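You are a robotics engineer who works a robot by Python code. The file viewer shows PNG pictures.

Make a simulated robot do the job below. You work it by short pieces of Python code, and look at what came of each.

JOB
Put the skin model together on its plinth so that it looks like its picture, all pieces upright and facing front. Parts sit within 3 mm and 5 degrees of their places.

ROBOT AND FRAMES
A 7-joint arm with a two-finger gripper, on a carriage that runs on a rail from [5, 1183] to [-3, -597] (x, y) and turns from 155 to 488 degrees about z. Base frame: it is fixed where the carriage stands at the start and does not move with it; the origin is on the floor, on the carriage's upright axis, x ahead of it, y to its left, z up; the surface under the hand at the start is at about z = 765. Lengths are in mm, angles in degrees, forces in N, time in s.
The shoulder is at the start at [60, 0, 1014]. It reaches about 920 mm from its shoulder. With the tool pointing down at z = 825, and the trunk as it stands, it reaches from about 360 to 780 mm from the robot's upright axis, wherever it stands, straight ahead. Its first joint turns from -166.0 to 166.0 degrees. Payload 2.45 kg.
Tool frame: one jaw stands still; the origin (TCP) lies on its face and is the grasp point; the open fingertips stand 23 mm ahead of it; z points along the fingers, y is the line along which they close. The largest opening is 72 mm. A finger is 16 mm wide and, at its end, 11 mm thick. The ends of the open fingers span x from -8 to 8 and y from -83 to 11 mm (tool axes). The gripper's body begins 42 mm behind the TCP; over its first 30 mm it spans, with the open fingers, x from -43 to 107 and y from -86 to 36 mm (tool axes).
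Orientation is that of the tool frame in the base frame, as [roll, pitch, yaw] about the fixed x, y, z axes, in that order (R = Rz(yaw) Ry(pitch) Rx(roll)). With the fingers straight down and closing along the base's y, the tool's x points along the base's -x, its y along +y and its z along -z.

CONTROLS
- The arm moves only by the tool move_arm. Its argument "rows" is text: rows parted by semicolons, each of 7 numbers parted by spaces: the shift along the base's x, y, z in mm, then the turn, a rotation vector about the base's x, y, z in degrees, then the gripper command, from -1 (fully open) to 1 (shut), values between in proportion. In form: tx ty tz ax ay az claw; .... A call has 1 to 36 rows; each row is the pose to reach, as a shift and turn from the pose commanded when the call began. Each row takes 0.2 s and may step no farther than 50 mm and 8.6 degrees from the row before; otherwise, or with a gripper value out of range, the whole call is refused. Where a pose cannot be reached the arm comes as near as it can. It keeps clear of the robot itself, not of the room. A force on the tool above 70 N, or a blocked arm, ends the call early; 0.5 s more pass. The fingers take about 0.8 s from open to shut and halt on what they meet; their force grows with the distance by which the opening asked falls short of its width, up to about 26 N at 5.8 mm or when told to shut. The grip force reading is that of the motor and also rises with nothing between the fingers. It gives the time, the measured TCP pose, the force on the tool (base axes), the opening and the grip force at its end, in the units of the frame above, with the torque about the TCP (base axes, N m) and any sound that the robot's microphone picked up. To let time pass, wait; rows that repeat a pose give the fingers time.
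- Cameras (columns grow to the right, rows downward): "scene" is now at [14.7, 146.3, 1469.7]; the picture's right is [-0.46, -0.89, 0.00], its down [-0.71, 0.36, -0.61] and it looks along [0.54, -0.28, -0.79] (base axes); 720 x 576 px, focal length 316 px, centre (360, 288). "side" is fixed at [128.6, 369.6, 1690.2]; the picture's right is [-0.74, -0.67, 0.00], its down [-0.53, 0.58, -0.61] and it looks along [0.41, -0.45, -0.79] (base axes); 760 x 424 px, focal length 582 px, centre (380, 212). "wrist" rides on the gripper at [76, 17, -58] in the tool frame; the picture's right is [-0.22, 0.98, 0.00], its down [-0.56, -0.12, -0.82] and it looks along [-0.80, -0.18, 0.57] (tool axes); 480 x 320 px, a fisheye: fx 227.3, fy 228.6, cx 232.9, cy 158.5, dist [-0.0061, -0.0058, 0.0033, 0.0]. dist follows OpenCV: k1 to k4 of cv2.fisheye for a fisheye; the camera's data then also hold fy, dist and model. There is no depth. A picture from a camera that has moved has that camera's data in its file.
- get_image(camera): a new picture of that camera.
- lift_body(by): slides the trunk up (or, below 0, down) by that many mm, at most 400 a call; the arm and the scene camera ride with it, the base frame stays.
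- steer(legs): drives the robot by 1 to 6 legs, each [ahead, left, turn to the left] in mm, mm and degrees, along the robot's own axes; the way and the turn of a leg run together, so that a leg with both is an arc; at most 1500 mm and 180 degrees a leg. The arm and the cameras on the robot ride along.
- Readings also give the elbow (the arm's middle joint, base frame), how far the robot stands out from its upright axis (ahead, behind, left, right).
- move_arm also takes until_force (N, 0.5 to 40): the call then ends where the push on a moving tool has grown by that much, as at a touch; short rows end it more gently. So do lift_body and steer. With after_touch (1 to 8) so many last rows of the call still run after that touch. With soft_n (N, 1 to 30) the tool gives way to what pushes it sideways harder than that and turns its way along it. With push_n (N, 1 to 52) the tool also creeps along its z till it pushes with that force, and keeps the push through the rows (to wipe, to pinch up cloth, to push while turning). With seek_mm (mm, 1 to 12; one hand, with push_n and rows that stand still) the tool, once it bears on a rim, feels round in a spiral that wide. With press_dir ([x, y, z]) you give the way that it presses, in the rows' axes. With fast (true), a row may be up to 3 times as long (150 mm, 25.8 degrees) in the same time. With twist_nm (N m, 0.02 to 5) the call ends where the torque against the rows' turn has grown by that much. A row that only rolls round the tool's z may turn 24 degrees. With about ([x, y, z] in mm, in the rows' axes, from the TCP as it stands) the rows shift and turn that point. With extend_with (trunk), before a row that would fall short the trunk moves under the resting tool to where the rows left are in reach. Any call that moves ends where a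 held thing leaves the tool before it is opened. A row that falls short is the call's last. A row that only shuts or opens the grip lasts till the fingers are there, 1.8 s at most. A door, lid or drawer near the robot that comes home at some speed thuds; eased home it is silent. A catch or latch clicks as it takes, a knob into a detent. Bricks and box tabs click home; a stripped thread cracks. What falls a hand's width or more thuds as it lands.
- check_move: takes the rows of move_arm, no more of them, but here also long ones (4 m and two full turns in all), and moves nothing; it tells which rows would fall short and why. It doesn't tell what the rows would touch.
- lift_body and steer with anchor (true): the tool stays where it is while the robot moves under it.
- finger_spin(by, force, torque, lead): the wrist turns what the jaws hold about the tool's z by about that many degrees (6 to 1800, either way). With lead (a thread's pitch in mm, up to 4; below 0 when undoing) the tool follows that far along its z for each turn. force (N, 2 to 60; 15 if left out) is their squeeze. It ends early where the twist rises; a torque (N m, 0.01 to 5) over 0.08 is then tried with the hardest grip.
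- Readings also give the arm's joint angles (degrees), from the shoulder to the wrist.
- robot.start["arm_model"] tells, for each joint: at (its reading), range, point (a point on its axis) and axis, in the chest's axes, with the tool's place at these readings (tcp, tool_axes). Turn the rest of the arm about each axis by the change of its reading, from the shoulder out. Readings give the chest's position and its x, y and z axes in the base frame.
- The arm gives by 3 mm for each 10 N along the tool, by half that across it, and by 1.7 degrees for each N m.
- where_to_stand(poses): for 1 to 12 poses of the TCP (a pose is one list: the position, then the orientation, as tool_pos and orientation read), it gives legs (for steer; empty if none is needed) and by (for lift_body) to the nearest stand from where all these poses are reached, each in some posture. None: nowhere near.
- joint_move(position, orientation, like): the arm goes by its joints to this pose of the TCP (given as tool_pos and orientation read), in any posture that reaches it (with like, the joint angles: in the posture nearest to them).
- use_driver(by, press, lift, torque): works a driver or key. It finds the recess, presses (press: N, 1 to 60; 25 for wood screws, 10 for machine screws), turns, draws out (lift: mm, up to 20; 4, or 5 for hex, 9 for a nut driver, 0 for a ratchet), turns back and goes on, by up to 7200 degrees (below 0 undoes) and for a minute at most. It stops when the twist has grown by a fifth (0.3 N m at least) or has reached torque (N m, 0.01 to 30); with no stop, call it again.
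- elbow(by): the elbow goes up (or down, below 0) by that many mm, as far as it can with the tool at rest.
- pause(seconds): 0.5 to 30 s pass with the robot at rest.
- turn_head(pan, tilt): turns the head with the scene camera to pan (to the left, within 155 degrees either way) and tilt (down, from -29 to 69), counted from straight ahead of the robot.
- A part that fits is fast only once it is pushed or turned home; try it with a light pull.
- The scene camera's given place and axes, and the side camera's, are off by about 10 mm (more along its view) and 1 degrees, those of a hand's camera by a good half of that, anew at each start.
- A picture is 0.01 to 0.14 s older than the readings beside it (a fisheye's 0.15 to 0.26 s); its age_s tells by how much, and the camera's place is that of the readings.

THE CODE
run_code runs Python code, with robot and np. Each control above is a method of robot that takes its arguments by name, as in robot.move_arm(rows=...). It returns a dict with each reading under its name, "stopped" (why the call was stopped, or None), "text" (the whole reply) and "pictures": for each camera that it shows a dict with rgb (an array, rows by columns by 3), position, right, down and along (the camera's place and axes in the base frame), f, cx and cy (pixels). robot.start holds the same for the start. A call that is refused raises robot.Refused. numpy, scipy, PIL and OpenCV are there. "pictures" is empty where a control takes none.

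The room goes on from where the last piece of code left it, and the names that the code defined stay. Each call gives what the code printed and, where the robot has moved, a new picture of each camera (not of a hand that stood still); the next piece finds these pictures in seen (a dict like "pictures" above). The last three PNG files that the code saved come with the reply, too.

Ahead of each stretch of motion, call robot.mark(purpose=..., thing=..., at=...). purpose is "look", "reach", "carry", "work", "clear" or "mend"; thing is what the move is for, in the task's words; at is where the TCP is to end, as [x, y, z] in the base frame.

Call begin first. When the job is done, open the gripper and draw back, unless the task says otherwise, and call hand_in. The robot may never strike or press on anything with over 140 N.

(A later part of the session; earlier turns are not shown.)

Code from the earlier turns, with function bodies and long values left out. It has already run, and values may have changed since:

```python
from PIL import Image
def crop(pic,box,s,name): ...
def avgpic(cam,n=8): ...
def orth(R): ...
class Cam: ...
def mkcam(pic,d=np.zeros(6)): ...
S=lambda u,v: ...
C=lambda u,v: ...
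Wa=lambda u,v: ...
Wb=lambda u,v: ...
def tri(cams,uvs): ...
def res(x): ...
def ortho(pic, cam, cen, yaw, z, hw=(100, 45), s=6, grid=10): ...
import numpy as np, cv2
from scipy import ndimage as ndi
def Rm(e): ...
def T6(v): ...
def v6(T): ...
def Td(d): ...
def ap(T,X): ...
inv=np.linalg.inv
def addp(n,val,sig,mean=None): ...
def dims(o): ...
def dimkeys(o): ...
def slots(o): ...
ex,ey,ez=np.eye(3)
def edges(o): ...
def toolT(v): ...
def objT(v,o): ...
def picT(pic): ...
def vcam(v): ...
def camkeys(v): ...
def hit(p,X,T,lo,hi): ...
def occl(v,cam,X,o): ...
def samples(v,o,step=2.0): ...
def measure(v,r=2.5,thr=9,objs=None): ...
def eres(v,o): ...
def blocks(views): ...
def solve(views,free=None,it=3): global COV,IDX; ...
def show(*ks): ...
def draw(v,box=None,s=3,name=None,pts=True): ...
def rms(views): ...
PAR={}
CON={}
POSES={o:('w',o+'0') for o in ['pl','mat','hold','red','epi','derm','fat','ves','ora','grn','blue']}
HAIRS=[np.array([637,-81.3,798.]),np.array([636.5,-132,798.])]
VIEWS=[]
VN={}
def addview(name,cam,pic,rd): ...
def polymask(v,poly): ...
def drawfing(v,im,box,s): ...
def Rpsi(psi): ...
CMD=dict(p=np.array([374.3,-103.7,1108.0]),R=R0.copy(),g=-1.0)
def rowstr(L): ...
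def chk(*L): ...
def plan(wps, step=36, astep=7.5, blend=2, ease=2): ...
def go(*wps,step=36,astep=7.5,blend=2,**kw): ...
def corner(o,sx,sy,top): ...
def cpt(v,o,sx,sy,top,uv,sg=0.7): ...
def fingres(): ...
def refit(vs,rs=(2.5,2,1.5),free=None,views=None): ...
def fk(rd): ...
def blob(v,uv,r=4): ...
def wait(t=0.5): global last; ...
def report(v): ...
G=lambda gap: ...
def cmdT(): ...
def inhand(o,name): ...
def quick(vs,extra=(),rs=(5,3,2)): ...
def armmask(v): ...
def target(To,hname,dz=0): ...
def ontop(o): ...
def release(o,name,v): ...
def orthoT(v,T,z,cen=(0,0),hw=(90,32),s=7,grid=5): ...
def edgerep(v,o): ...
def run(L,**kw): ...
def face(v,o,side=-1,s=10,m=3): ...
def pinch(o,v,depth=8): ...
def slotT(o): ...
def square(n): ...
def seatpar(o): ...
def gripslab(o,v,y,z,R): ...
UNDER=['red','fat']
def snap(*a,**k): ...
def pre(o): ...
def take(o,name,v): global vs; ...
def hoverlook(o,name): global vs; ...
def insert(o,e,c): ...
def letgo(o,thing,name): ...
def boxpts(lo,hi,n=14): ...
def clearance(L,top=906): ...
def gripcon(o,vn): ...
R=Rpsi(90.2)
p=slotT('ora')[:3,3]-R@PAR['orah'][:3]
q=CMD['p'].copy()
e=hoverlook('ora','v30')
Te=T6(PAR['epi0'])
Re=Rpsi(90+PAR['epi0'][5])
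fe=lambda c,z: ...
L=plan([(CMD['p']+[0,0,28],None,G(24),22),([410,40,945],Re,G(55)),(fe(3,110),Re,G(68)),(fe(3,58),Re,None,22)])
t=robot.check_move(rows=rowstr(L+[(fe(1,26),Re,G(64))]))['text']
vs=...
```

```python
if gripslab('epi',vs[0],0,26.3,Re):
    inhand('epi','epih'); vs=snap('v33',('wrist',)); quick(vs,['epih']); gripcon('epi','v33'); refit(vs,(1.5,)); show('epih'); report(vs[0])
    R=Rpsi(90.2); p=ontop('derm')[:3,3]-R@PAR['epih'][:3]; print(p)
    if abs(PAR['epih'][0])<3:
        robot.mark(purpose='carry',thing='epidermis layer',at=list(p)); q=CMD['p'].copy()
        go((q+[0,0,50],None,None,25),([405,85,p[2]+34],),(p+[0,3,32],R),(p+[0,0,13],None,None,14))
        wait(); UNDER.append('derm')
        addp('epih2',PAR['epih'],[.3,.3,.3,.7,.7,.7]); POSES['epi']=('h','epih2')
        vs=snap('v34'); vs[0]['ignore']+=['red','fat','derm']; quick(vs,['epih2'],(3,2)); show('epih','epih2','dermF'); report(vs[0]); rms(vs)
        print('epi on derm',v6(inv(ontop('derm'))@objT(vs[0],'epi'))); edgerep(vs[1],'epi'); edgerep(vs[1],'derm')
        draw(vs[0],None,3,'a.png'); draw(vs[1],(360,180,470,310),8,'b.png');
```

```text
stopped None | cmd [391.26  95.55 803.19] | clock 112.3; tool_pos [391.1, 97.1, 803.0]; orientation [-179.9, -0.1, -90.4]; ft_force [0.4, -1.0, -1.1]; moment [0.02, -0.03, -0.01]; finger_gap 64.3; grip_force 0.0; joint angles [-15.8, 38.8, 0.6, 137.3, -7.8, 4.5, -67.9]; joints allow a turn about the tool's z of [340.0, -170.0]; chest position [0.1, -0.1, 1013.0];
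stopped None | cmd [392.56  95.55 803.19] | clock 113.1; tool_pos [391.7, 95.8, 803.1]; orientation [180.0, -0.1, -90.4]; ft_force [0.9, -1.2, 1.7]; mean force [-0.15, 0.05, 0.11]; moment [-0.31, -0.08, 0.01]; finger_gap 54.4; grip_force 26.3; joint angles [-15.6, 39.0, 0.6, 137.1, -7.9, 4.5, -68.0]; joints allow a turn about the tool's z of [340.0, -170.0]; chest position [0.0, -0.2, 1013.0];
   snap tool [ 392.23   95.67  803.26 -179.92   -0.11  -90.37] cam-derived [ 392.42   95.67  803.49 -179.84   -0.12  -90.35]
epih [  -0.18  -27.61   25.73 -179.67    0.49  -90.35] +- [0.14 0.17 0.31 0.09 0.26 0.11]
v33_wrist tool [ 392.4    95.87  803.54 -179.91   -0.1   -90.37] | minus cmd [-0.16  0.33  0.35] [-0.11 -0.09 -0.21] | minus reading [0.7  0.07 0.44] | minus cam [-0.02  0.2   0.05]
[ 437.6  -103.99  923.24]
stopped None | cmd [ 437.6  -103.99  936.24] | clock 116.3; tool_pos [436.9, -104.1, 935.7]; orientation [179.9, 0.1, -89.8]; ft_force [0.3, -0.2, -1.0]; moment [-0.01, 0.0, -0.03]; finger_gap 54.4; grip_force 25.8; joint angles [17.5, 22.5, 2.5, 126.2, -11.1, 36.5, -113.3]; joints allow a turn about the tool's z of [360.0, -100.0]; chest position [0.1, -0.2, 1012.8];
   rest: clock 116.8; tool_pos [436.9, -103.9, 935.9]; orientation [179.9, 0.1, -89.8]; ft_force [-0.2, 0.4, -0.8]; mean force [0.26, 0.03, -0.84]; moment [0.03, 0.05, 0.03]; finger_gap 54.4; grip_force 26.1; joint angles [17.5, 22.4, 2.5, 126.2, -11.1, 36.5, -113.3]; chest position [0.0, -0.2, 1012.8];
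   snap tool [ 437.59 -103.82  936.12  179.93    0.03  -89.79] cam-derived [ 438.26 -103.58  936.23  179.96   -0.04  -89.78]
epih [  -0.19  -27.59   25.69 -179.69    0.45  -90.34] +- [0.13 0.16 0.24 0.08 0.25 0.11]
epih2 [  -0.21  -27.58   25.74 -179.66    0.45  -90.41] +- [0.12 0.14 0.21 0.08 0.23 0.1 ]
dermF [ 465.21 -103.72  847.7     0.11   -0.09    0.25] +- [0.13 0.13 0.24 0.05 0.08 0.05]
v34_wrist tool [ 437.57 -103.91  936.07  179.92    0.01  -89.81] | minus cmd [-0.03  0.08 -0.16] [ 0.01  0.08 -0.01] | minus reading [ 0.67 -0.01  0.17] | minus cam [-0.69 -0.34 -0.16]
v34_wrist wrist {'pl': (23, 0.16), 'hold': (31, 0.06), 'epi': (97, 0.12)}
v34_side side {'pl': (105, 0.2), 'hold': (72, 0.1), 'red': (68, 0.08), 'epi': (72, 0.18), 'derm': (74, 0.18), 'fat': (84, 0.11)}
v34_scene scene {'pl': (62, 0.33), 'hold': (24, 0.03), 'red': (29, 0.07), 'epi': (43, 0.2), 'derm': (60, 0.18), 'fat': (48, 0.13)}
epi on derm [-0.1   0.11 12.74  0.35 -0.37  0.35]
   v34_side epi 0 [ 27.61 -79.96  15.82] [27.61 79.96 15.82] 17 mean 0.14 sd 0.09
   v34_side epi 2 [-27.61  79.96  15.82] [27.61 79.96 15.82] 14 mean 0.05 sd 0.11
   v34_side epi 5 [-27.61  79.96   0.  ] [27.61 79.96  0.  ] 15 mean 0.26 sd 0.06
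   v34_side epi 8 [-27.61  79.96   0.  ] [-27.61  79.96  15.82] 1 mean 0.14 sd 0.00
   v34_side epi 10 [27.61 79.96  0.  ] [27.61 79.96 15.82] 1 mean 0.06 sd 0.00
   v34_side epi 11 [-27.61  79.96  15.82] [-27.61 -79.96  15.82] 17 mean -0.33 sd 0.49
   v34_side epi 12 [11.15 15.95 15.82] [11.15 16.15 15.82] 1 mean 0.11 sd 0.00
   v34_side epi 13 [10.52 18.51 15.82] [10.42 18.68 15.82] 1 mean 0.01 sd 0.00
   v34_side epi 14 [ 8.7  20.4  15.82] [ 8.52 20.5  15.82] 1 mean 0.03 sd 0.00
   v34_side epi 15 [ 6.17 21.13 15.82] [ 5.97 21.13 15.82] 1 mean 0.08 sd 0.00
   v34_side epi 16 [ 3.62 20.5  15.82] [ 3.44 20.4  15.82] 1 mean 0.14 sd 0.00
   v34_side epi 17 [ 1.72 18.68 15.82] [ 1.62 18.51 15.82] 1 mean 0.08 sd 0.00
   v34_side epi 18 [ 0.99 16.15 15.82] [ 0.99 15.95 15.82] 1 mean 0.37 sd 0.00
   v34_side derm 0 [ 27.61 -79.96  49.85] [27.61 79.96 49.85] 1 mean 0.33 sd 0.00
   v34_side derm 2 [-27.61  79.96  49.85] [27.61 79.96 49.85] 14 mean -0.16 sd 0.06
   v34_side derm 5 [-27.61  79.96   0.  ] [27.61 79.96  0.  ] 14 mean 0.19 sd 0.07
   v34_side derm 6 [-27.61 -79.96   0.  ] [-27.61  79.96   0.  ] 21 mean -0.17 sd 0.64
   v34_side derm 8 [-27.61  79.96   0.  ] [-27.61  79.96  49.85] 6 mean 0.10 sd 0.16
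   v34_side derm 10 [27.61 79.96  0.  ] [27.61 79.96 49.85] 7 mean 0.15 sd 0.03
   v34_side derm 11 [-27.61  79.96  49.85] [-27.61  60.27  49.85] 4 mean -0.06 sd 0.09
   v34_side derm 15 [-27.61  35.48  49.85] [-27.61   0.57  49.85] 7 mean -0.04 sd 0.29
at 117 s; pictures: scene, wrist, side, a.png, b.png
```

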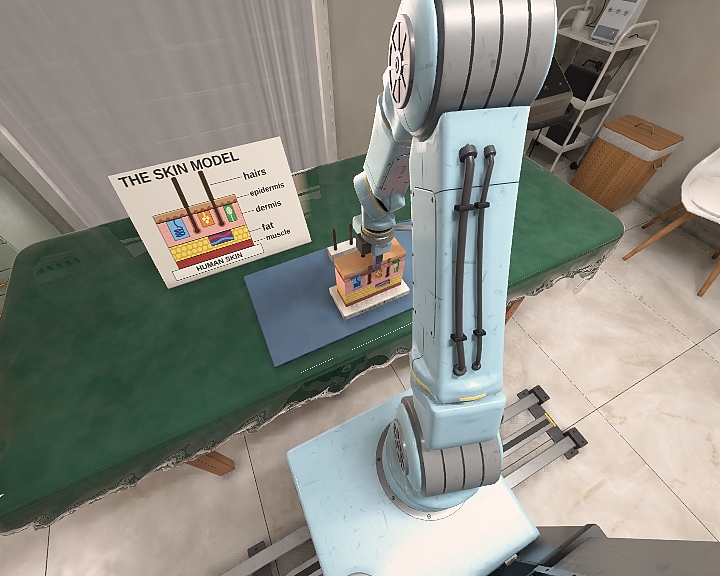

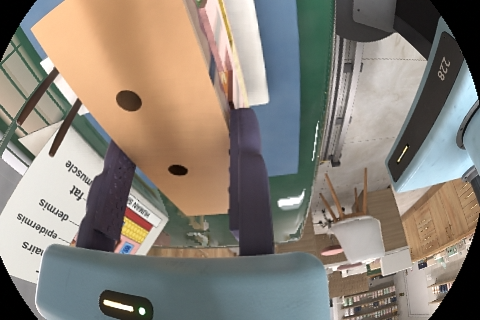

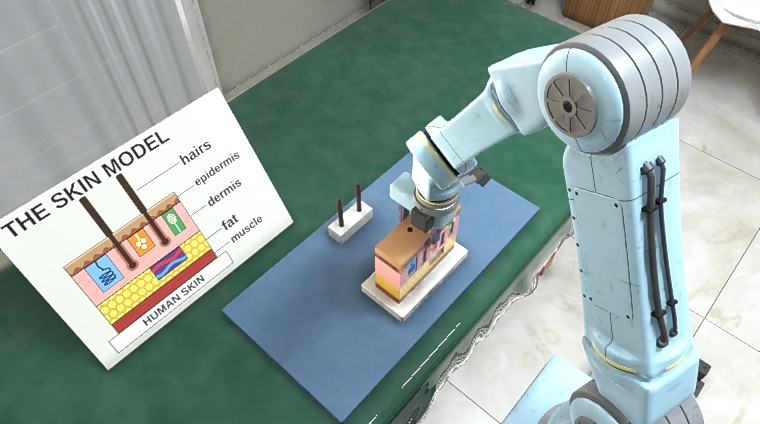

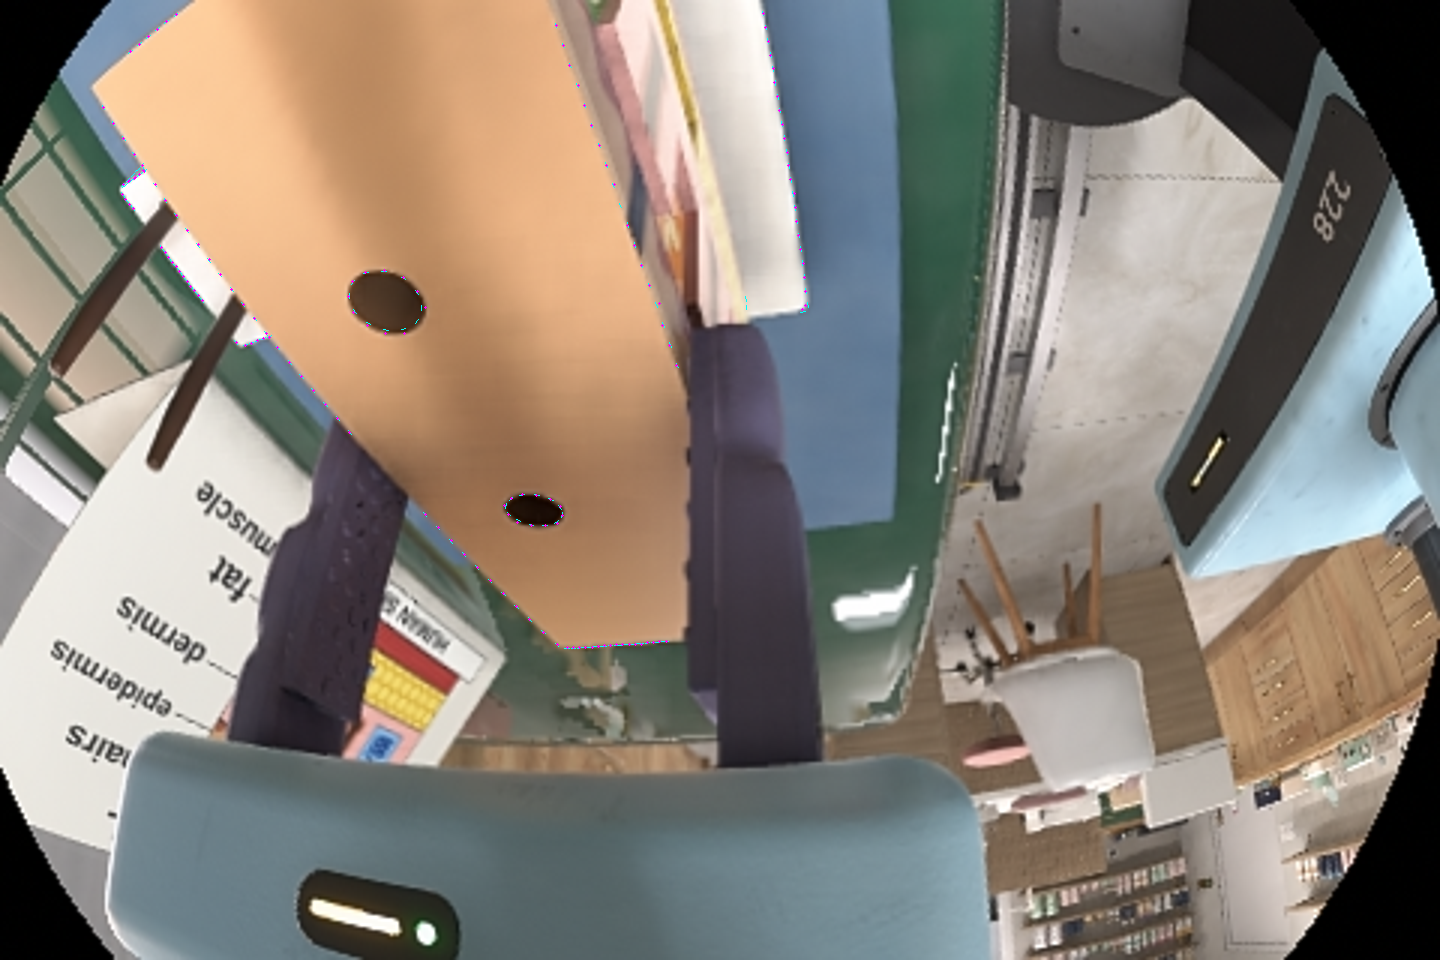

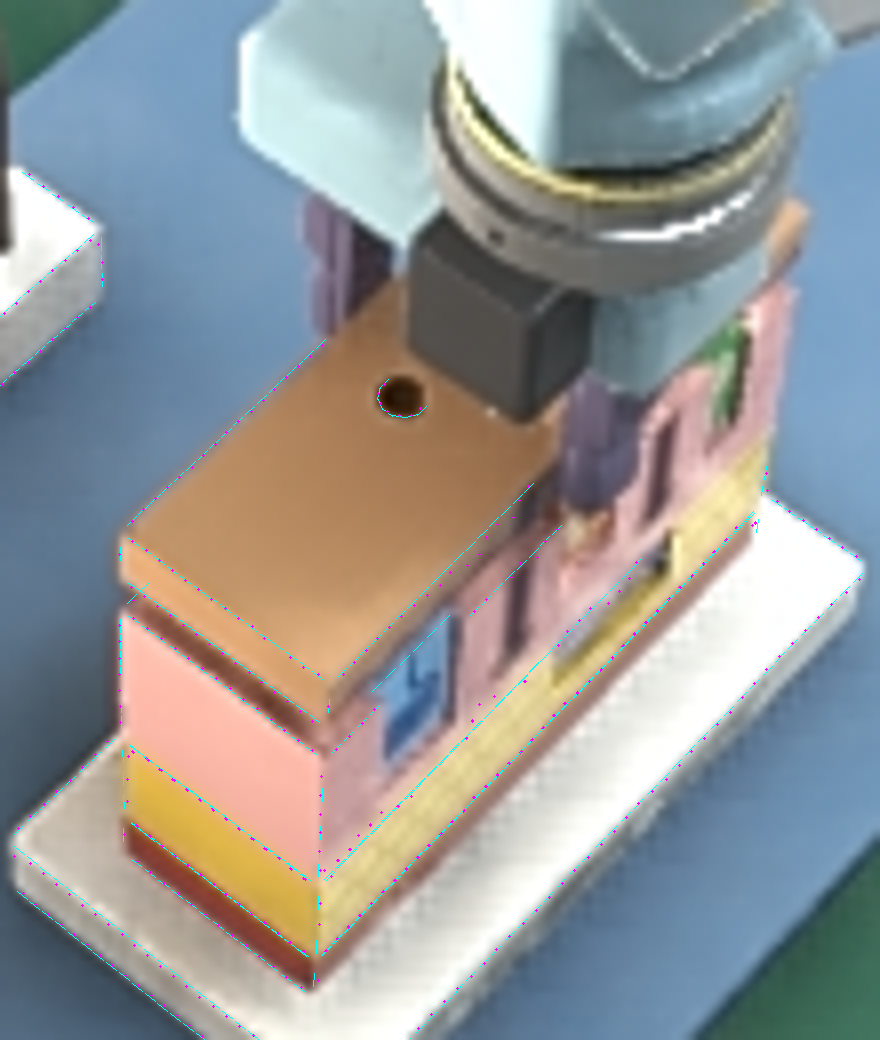

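```python
p0=CMD['p'].copy()
go((p0+[.1,0,-3],Rpsi(89.9),None,4),(p0+[.1,0,-14.8],None,None,2.5),blend=1,until_force=16)
wait()
addp('epih3',PAR['epih2'],[.5,.5,.5,1,1,1]); POSES['epi']=('h','epih3')
vs=snap('v35',free=False); vs[0]['ignore']+=['red','fat','derm']; quick(vs,['epih3'],(3,2)); report(vs[0]); print('epi on derm',v6(inv(ontop('derm'))@objT(vs[0],'epi')))
draw(vs[1],(360,180,470,310),8,'b.png')
# hairs: axis and profile from the earlier wrist views
Th=T6(PAR['hold0']); show('hold0','d_hold'); zt=PAR['hold0'][2]+PAR['d_hold'][2]
def strip(v,base,z0=-5,z1=92,hw=10,s=10):
    c=vcam(v); d=base-c.p; d[2]=0; d/=np.linalg.norm(d); n=np.array([d[1],-d[0],0])
    u=(np.arange(2*hw*s)+.5)/s-hw; z=z1-(np.arange((z1-z0)*s)+.5)/s; U,Z=np.meshgrid(u,z)
    uv=(c.proj(base+U.ravel()[:,None]*n+Z.ravel()[:,None]*ez)-.5).astype(np.float32)
    im=cv2.remap(v['pic']['rgb'],uv[:,0].reshape(U.shape),uv[:,1].reshape(U.shape),cv2.INTER_CUBIC)
    return im,n,u,z
ims=[]
for y in (25,-25):
    for nm in ('v10_wrist','v14_wrist','v28_wrist'):
        im,n,u,z=strip(VN[nm],ap(Th,[0,y,PAR['d_hold'][2]])); im[20::100,::10]=(0,255,255); im[::10,100]=(0,255,255); ims.append(im)
Image.fromarray(np.hstack(ims)).save('a.png')
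```

```text
stopped None | cmd [ 437.7  -103.99  921.44] | clock 118.6; tool_pos [435.9, -102.5, 922.7]; orientation [180.0, -0.1, -90.2]; ft_force [-1.4, -1.2, 2.9]; moment [-0.13, 0.07, -0.08]; finger_gap 54.4; grip_force 26.2; joint angles [17.1, 24.0, 2.2, 126.9, -10.6, 33.7, -111.7]; joints allow a turn about the tool's z of [360.0, -110.0]; chest position [-0.2, -0.2, 1012.9];
   rest: clock 119.1; tool_pos [435.9, -102.4, 922.7]; orientation [180.0, -0.1, -90.3]; ft_force [-1.8, -1.1, 4.8]; mean force [-0.63, -0.69, 2.69]; moment [0.13, 0.04, 0.06]; finger_gap 54.4; grip_force 24.9; joint angles [17.1, 24.0, 2.2, 126.9, -10.6, 33.7, -111.7]; chest position [-0.2, -0.2, 1012.8];
   snap tool [ 436.43 -102.54  922.89 -180.     -0.13  -90.32] cam-derived [ 436.97 -102.67  923.08 -179.99   -0.17  -90.35]
v35_wrist tool [ 436.59 -102.66  923.05 -179.92   -0.15  -90.36] | minus cmd [-1.11  1.33  1.61] [-0.15 -0.08 -0.26] | minus reading [ 0.69 -0.26  0.35] | minus cam [-0.38  0.01 -0.03]
epi on derm [-1.02  1.   -0.09  0.18 -0.33 -0.26]
hold0 [ 630.11 -104.67  778.01   -0.     -0.04   -0.31] +- [0.15 0.14 0.22 0.04 0.05 0.07]
d_hold [34.04 89.87 27.25] +- [0.08 0.09 0.06]
at 119 s; pictures: scene, wrist, side, b.png, a.png
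```

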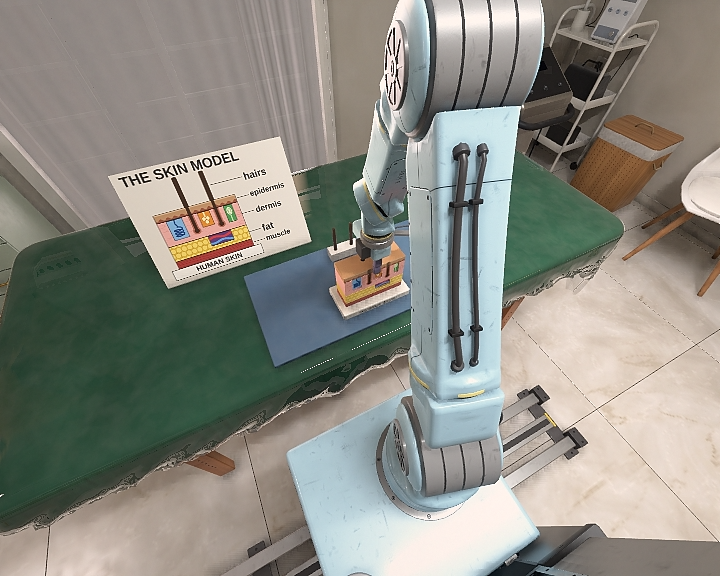

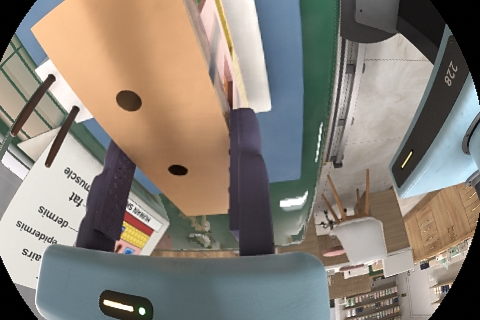

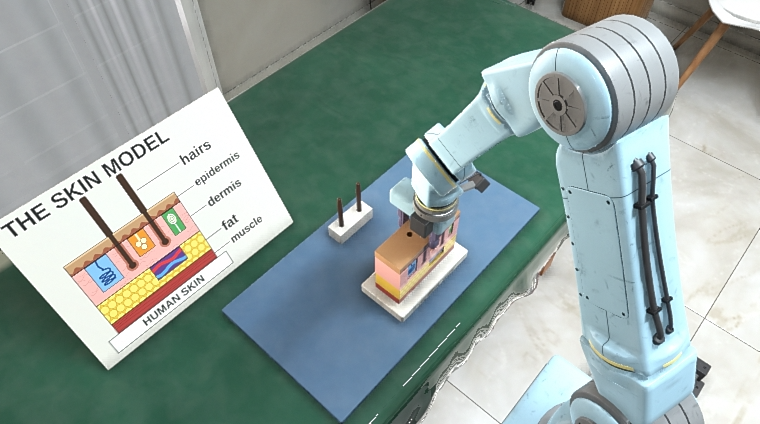

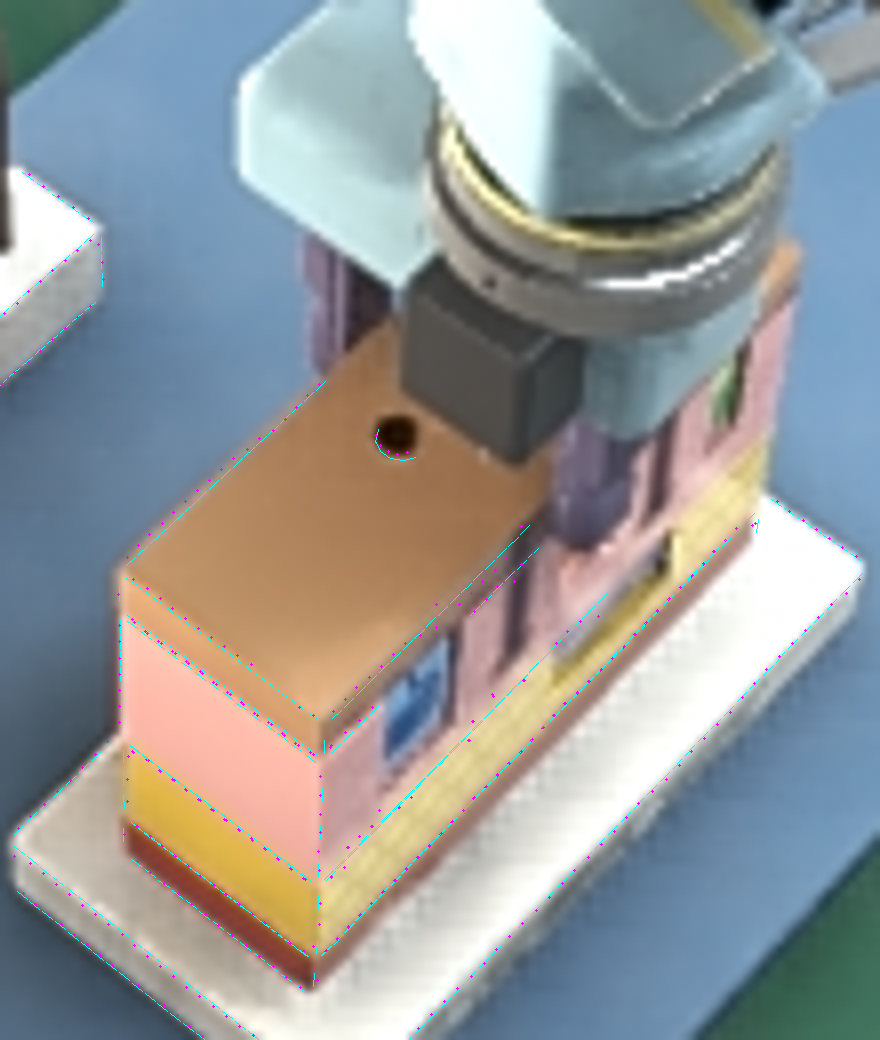

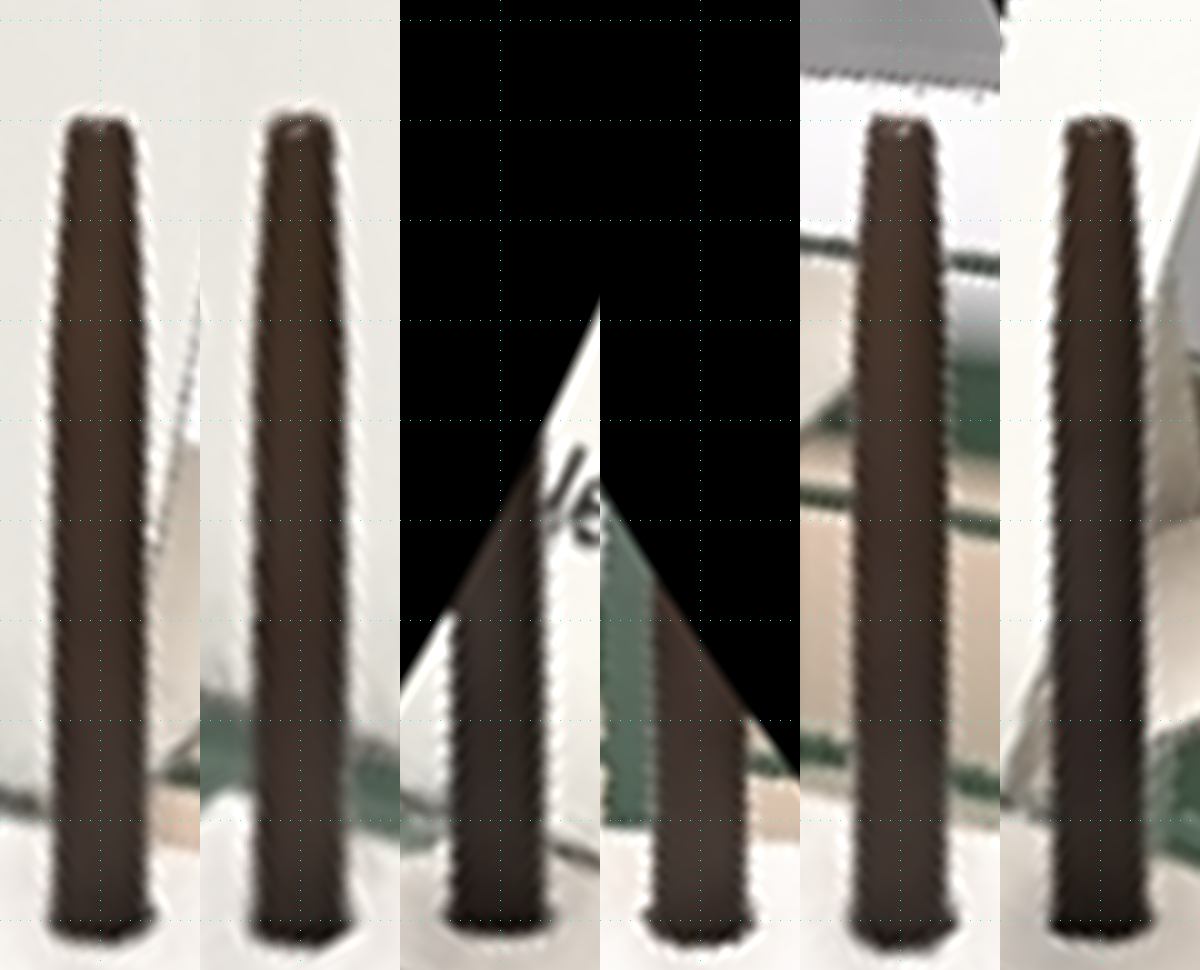

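```python
def subfit(o,vlist,init):
    addp('tmp',init,[3,3,.01,.01,.01,.3]); ws=[]
    for v in vlist:
        w=dict(v); w['poses']=dict(v['poses']); w['poses'][o]=('w','tmp'); w['M']={}; w['skip']={(o,i) for i in (6,11,15,19,23)} if o=='derm' else {(o,6),(o,11)}; ws.append(w)
    for r in (2,1.5,1.5):
        for w in ws: measure(w,r,objs=[o])
        solve(ws,['tmp'],it=3)
    return PAR['tmp'].copy()
e0=v6(ontop('derm'))
print('epi side ',subfit('epi',[vs[1]],e0)); print('epi scene',subfit('epi',[vs[2]],e0))
for n in ('v28','v26','v35'): print('derm',n,subfit('derm',[VN[n+'_side']],PAR['dermF']),subfit('derm',[VN[n+'_scene']],PAR['dermF']))
T=ontop('derm'); hx,y1,y2=PAR['holes'][:3]; He=PAR['H_epi'][0]
for n,z in (('v28_side',0),('v26_side',0),('v30_side',0),('v34_side',He+12.8),('v35_side',He)):
    v=VN[n]; c=vcam(v); print(n,ap(inv(T),c.onz(blob(v,c.proj(ap(T,[hx,y1,z]))[0],4),T[2,3]+z)))
print(v6(fk(VN['v34_wrist']['rd'])),v6(fk(VN['v35_wrist']['rd'])))
draw(vs[0],(0,0,300,200),4.5,'a.png'); crop(vs[1]['pic'],(368,235,418,305),16,'b.png')
```

```text
epi side  [ 465.15 -103.32  897.5     0.     -0.      0.17]
epi scene [ 465.04 -102.74  897.5    -0.      0.      0.24]
derm v28 [ 465.21 -103.57  847.65    0.11   -0.09    0.21] [ 465.39 -103.71  847.65    0.11   -0.09    0.2 ]
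derm v26 [ 465.16 -103.48  847.65    0.11   -0.09    0.17] [ 465.41 -103.67  847.65    0.11   -0.09    0.23]
derm v35 [ 465.07 -103.16  847.65    0.11   -0.09    0.25] [ 464.81 -103.51  847.65    0.11   -0.09    0.27]
v28_side [[ 5.87 15.94  0.  ]]
v26_side [[ 5.93 15.87  0.  ]]
v30_side [[ 5.89 15.94  0.  ]]
v34_side [[ 6.21 16.32 28.62]]
v35_side [[ 6.19 16.91 15.82]]
[ 437.36 -104.25  935.26  179.98    0.05  -89.78] [ 437.17 -103.61  921.9  -179.96   -0.08  -90.27]
at 119 s; pictures: a.png, b.png
```

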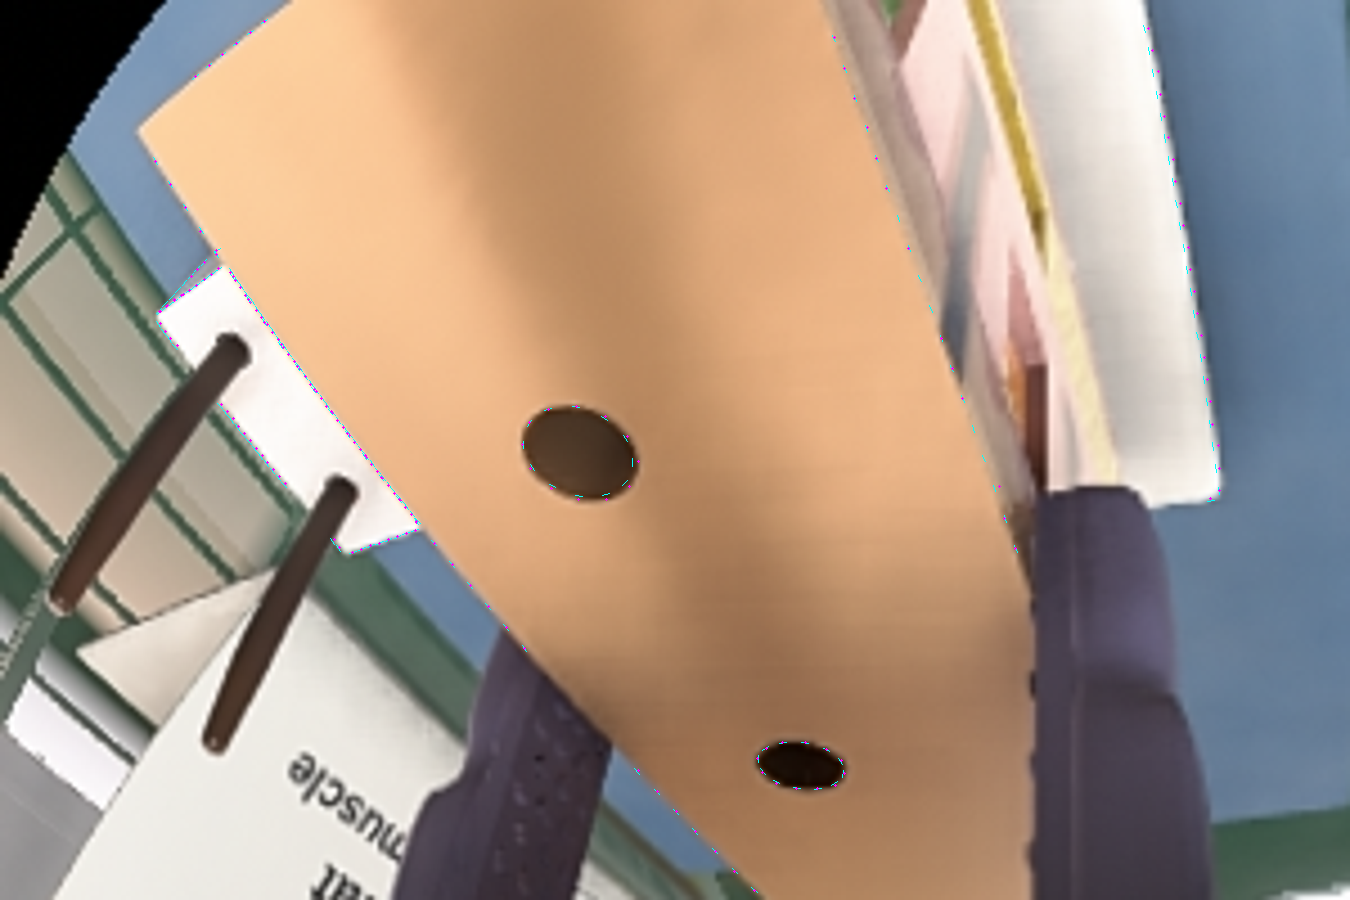

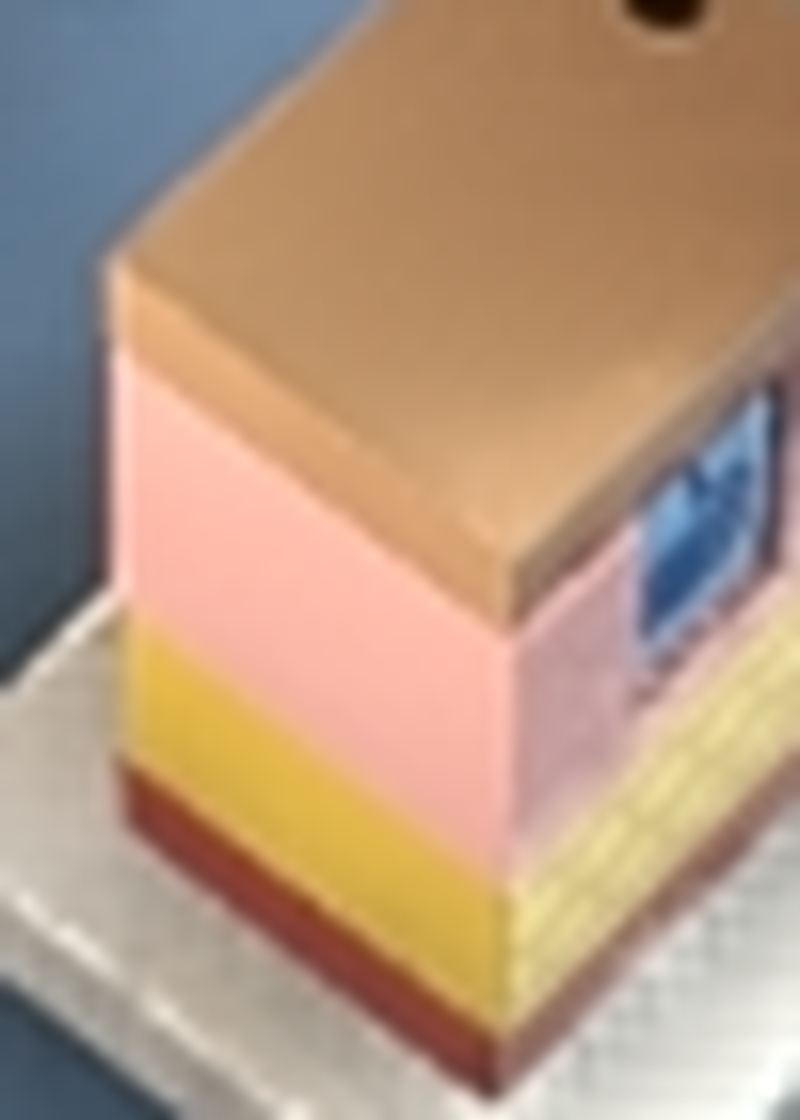

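```python
addp('epiF',[465.15,-103.1,897.5,0,0,.2],[1,1,.3,.15,.15,.5]); POSES['epi']=('w','epiF')
for v in vs: VIEWS.remove(v)
robot.mark(purpose='clear',thing='epidermis layer',at=[436,-104,965])
q=CMD['p']+[0,0,1]
run([(q,CMD['R'],G(62)),(q+[-1,0,1],CMD['R'],G(64))])
def hairbase(y): return ap(T6(PAR['hold0']),[0,y,PAR['d_hold'][2]])
HAIRS[:]=[hairbase(25),hairbase(-25)]
Rh=Rpsi(90); GZ=59
if last['finger_gap']>58:
    b=hairbase(-25); robot.mark(purpose='reach',thing='first hair',at=list(b+[-4.3,0,GZ]))
    go((CMD['p']+[-.5,0,42],None,None,25),([540,-118,962],Rh,G(40)),(b+[-8,0,145],Rh,G(26)),(b+[-7.5,0,112],Rh,G(22),20))
    wait(); vs=snap('v36'); quick(vs,['epiF']); report(vs[0]); show('hold0','epiF','dermF'); rms(vs)
    def hairoff(v,base,zs):
        im,n,u,z=strip(v,base,int(min(zs))-4,int(max(zs))+4,10,10); g=im.astype(float); out=[]
        for zz in zs:
            pr=g[np.abs(z-zz)<3].mean(0); d=np.linalg.norm(ndi.gaussian_filter1d(pr,3,axis=0,order=1),axis=1)
            l=np.argmax(d*((u>-7.5)&(u<-1.5))); r=np.argmax(d*((u<7.5)&(u>1.5))); out.append((zz,(u[l]+u[r])/2,u[r]-u[l]))
        print('  ',v['name'],'n',n[:2],' '.join('z%d: %.2f (w %.1f)'%o for o in out)); return n,np.array(out)
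    for v in vs: hairoff(v,hairbase(-25),[10,25,40,55])
    draw(vs[0],None,3,'a.png'); draw(vs[1],(310,150,490,330),6,'b.png')
```

```text
stopped None | cmd [ 436.7  -103.99  923.44] | clock 120.0; tool_pos [435.8, -104.2, 923.5]; orientation [180.0, -0.1, -90.2]; ft_force [-0.1, 0.0, -0.1]; moment [0.0, -0.01, -0.02]; finger_gap 63.3; grip_force 0.0; joint angles [17.1, 23.8, 2.3, 127.1, -10.6, 33.8, -111.7]; joints allow a turn about the tool's z of [360.0, -100.0]; chest position [0.0, -0.2, 1012.8];
stopped None | cmd [ 622.46 -129.67  917.26] | clock 122.8; tool_pos [621.8, -129.1, 917.5]; orientation [179.9, -0.1, -89.9]; ft_force [-0.7, 0.1, -0.1]; moment [-0.03, 0.01, -0.01]; finger_gap 20.6; grip_force 0.0; joint angles [13.9, 43.5, 1.8, 87.6, -17.0, 57.2, -116.8]; joints allow a turn about the tool's z of [360.0, -80.0]; chest position [0.0, -0.2, 1013.3];
   rest: clock 123.3; tool_pos [621.7, -129.1, 917.6]; orientation [179.9, -0.1, -89.9]; ft_force [0.8, 0.2, -0.1]; mean force [-0.08, 0.34, 0.01]; moment [0.02, -0.02, -0.01]; finger_gap 20.6; grip_force 0.0; joint angles [14.0, 43.5, 1.8, 87.6, -17.0, 57.2, -116.8]; chest position [0.0, -0.2, 1013.3];
   snap tool [ 622.06 -128.97  917.7   179.94   -0.07  -89.96] cam-derived [ 622.02 -128.15  918.25  179.99   -0.04  -90.02]
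v36_wrist tool [ 622.39 -128.42  916.85  179.99   -0.05  -90.05] | minus cmd [-0.06  1.25 -0.41] [-0.05  0.01 -0.05] | minus reading [ 0.69  0.68 -0.75] | minus cam [ 0.38 -0.28 -1.39]
hold0 [ 630.13 -104.69  777.98   -0.     -0.04   -0.32] +- [0.14 0.14 0.2  0.04 0.05 0.07]
epiF [ 465.06 -103.06  897.68    0.09   -0.01    0.01] +- [0.21 0.22 0.2  0.1  0.13 0.17]
dermF [ 465.19 -103.73  847.61    0.1    -0.11    0.24] +- [0.13 0.13 0.2  0.05 0.07 0.05]
v36_wrist wrist {'pl': (64, 0.38), 'hold': (61, 0.08), 'red': (66, 0.12), 'epi': (85, 0.07), 'derm': (80, 0.09), 'fat': (76, 0.1)}
v36_side side {'pl': (105, 0.22), 'hold': (72, 0.09), 'red': (68, 0.08), 'epi': (144, 0.17), 'derm': (98, 0.26), 'fat': (96, 0.16)}
v36_scene scene {'pl': (44, 0.4), 'hold': (43, 0.09), 'red': (19, 0.12), 'epi': (48, 0.19), 'derm': (41, 0.23), 'fat': (34, 0.19)}
   v36_wrist n [ 0.95 -0.31] z10: -0.05 (w 8.8) z25: 0.20 (w 9.3) z40: 0.10 (w 9.7) z55: -0.05 (w 9.8)
   v36_side n [-0.71 -0.71] z10: 0.00 (w 8.5) z25: -0.05 (w 7.4) z40: 0.45 (w 7.4) z55: 0.65 (w 9.6)
   v36_scene n [-0.41 -0.91] z10: 0.45 (w 9.2) z25: 0.65 (w 7.0) z40: 0.15 (w 5.2) z55: -0.15 (w 8.4)
at 123 s; pictures: scene, wrist, side, a.png, b.png
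```

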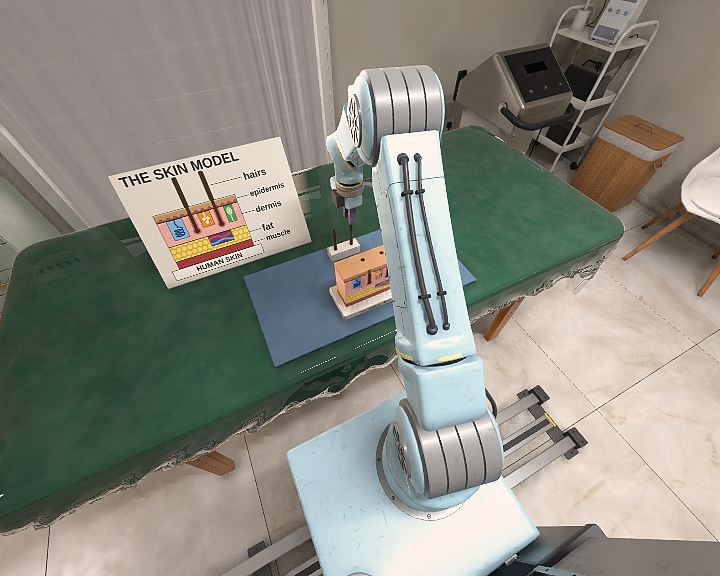

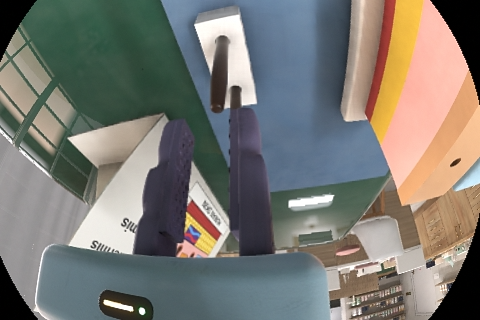

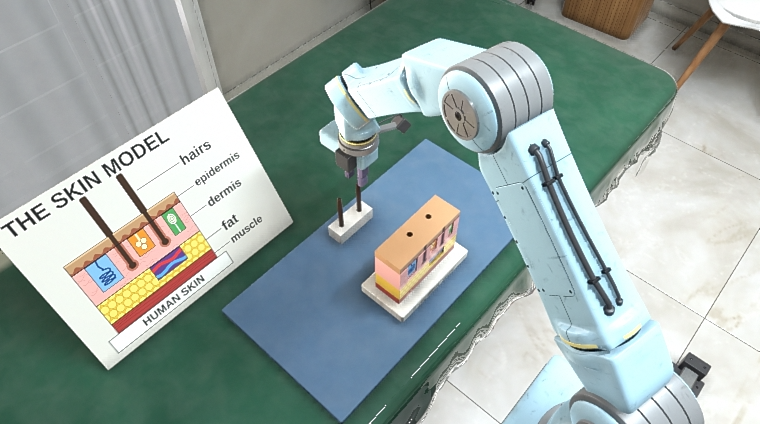

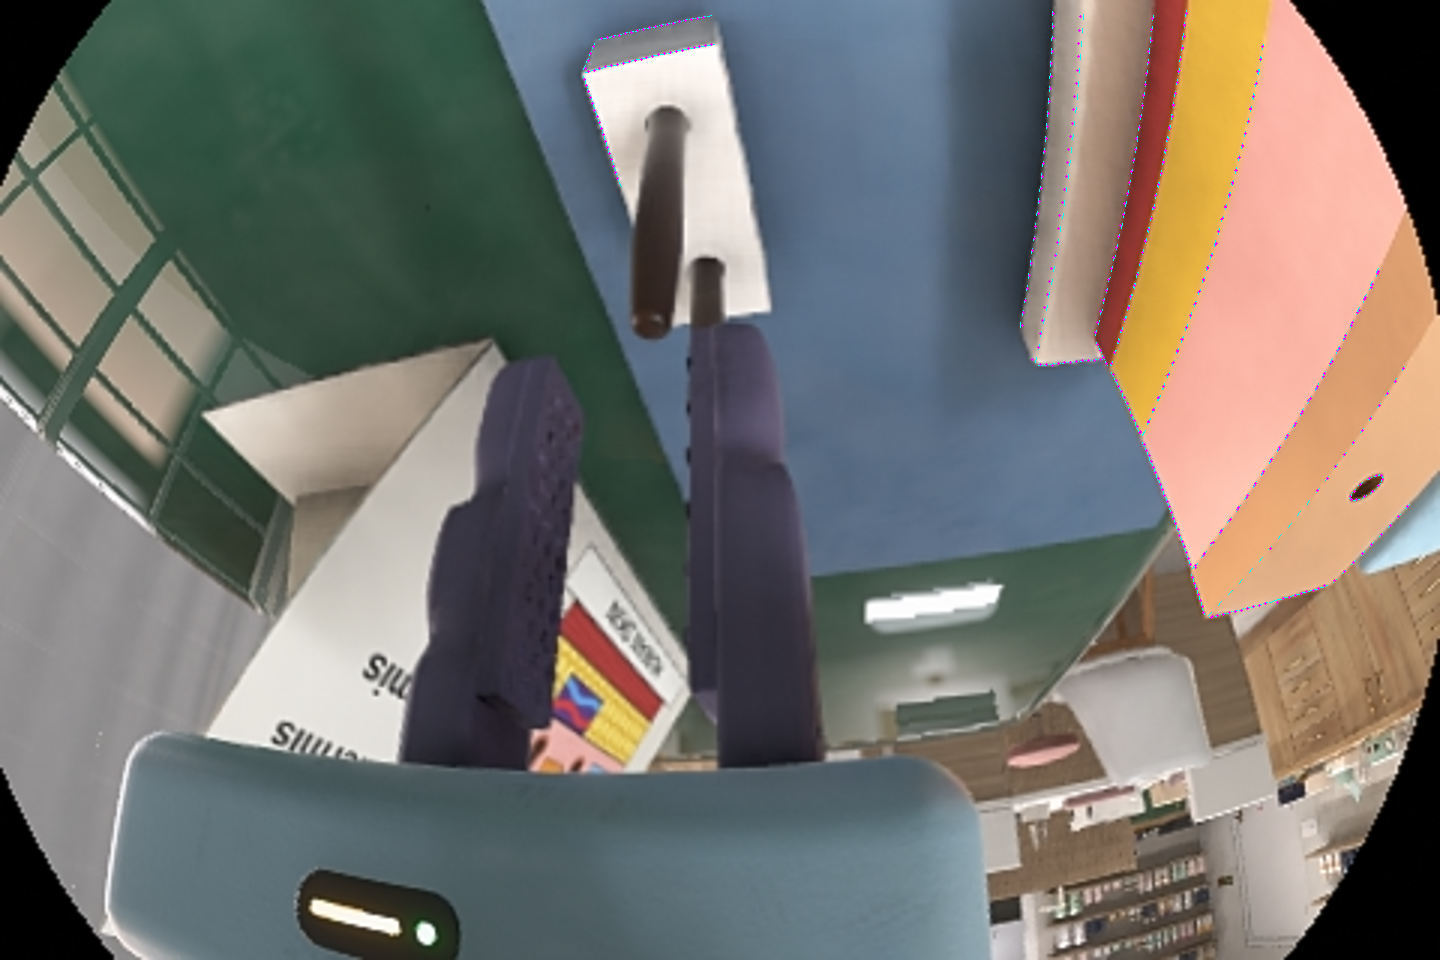

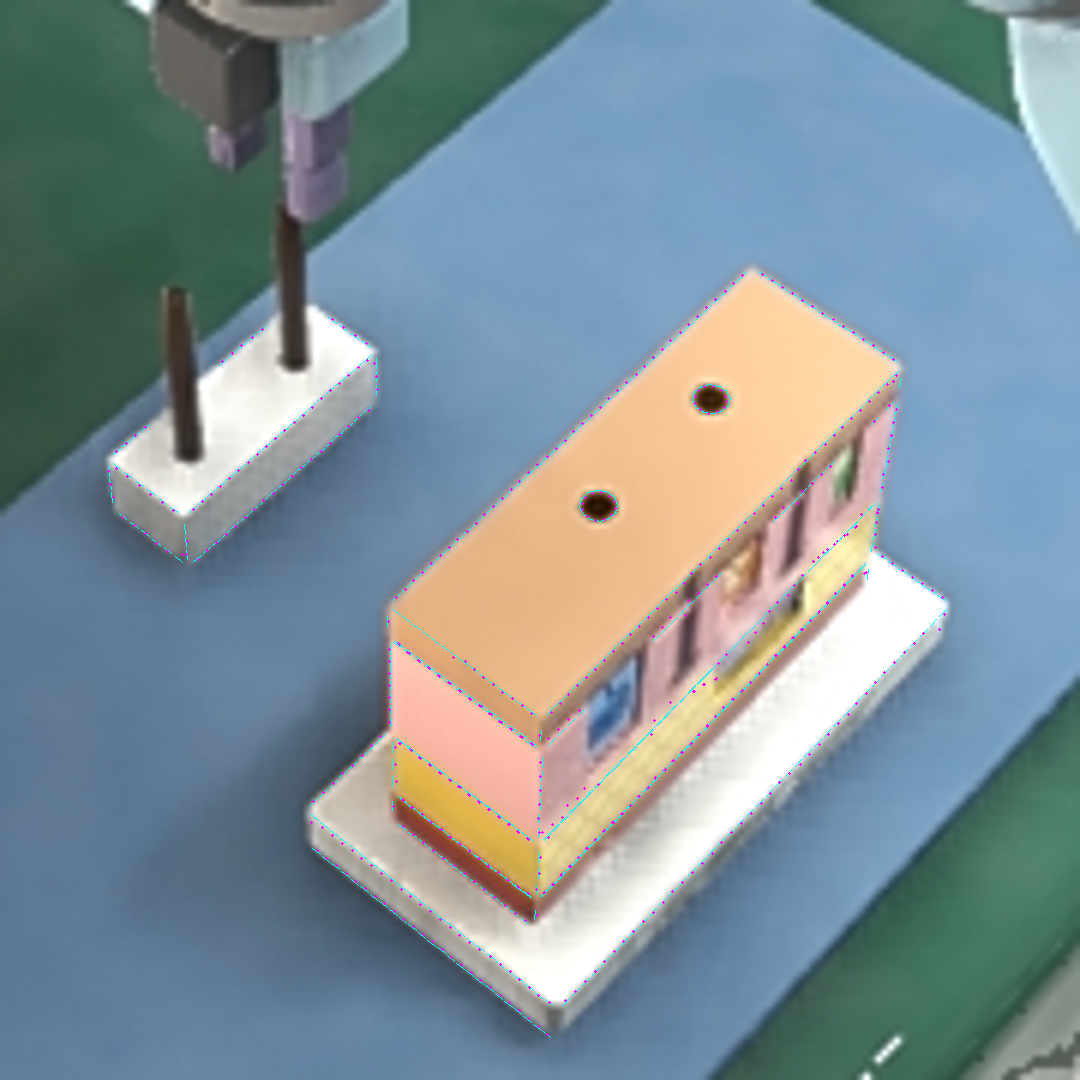

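```python
def griphair(b,v):
    off=(toolT(v)[:3,3]-CMD['p'])*0.7
    go((b+[-7,0,GZ+20]-off,Rh,G(17),14),(b+[-6.2,0,GZ]-off,Rh,None,10),blend=1,until_force=5)
    if last['stopped']: return False
    q=b+[-4.8,0,GZ]-off; run([(q,Rh,G(13)),(q,Rh,G(8)),(q,Rh,1),(q,Rh,1)]); return 7<last['finger_gap']<10
b=hairbase(-25)
if griphair(b,vs[0]):
    vs=snap('v37'); quick(vs,[],(3,2)); report(vs[0]); rms(vs)
    for v in vs: hairoff(v,b,[8,16,24,30])
    hh=ap(inv(toolT(vs[0])),b); print('hair at holder top, tool frame',hh)
    draw(vs[0],(120,0,330,260),4.5,'a.png')
```

```text
stopped None | cmd [ 623.81 -130.56  864.5 ] | clock 125.8; tool_pos [624.0, -129.6, 865.0]; orientation [179.8, -0.1, -89.9]; ft_force [0.3, -0.4, 0.5]; moment [0.01, 0.01, 0.02]; finger_gap 17.7; grip_force 0.0; joint angles [14.2, 48.3, 2.1, 88.5, -15.7, 50.4, -114.4]; joints allow a turn about the tool's z of [360.0, -80.0]; chest position [0.1, -0.2, 1013.3];
stopped None | cmd [ 625.21 -130.56  864.5 ] | clock 127.0; tool_pos [624.7, -130.2, 864.4]; orientation [179.8, -0.1, -89.9]; ft_force [0.0, 0.3, 0.7]; mean force [0.08, 0.4, 0.09]; moment [0.0, 0.04, -0.02]; finger_gap 8.3; grip_force 26.2; joint angles [14.2, 48.5, 2.1, 88.0, -15.8, 50.8, -114.5]; joints allow a turn about the tool's z of [360.0, -80.0]; chest position [0.0, -0.2, 1013.3];
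   snap tool [ 625.27 -129.95  864.74  179.83   -0.1   -89.92] cam-derived [ 625.89 -129.08  865.33  179.86   -0.1   -89.95]
v37_wrist tool [ 625.97 -129.43  864.26  179.88   -0.06  -89.99] | minus cmd [ 0.76  1.13 -0.24] [-0.06  0.12  0.01] | minus reading [ 1.27  0.77 -0.14] | minus cam [ 0.09 -0.34 -1.07]
v37_wrist wrist {'pl': (68, 0.73), 'hold': (83, 0.1), 'red': (67, 0.18), 'epi': (19, 0.05), 'derm': (49, 0.1), 'fat': (68, 0.09)}
v37_side side {'pl': (105, 0.22), 'hold': (71, 0.08), 'red': (68, 0.08), 'epi': (143, 0.16), 'derm': (99, 0.26), 'fat': (96, 0.16)}
v37_scene scene {'pl': (43, 0.55), 'hold': (37, 0.09), 'red': (18, 0.14), 'epi': (39, 0.15), 'derm': (39, 0.21), 'fat': (33, 0.22)}
   v37_wrist n [ 0.96 -0.26] z8: 0.00 (w 8.7) z16: 0.20 (w 9.3) z24: 0.20 (w 9.7) z30: 1.10 (w 7.7)
   v37_side n [-0.71 -0.71] z8: -0.75 (w 8.6) z16: -0.95 (w 8.2) z24: 1.05 (w 11.8) z30: -0.65 (w 9.0)
   v37_scene n [-0.41 -0.91] z8: -0.25 (w 8.6) z16: -0.10 (w 7.9) z24: 0.10 (w 11.5) z30: -0.90 (w 9.7)
hair at holder top, tool frame [ 0.2  -4.11 59.04]
at 127 s; pictures: scene, wrist, side, a.png
```

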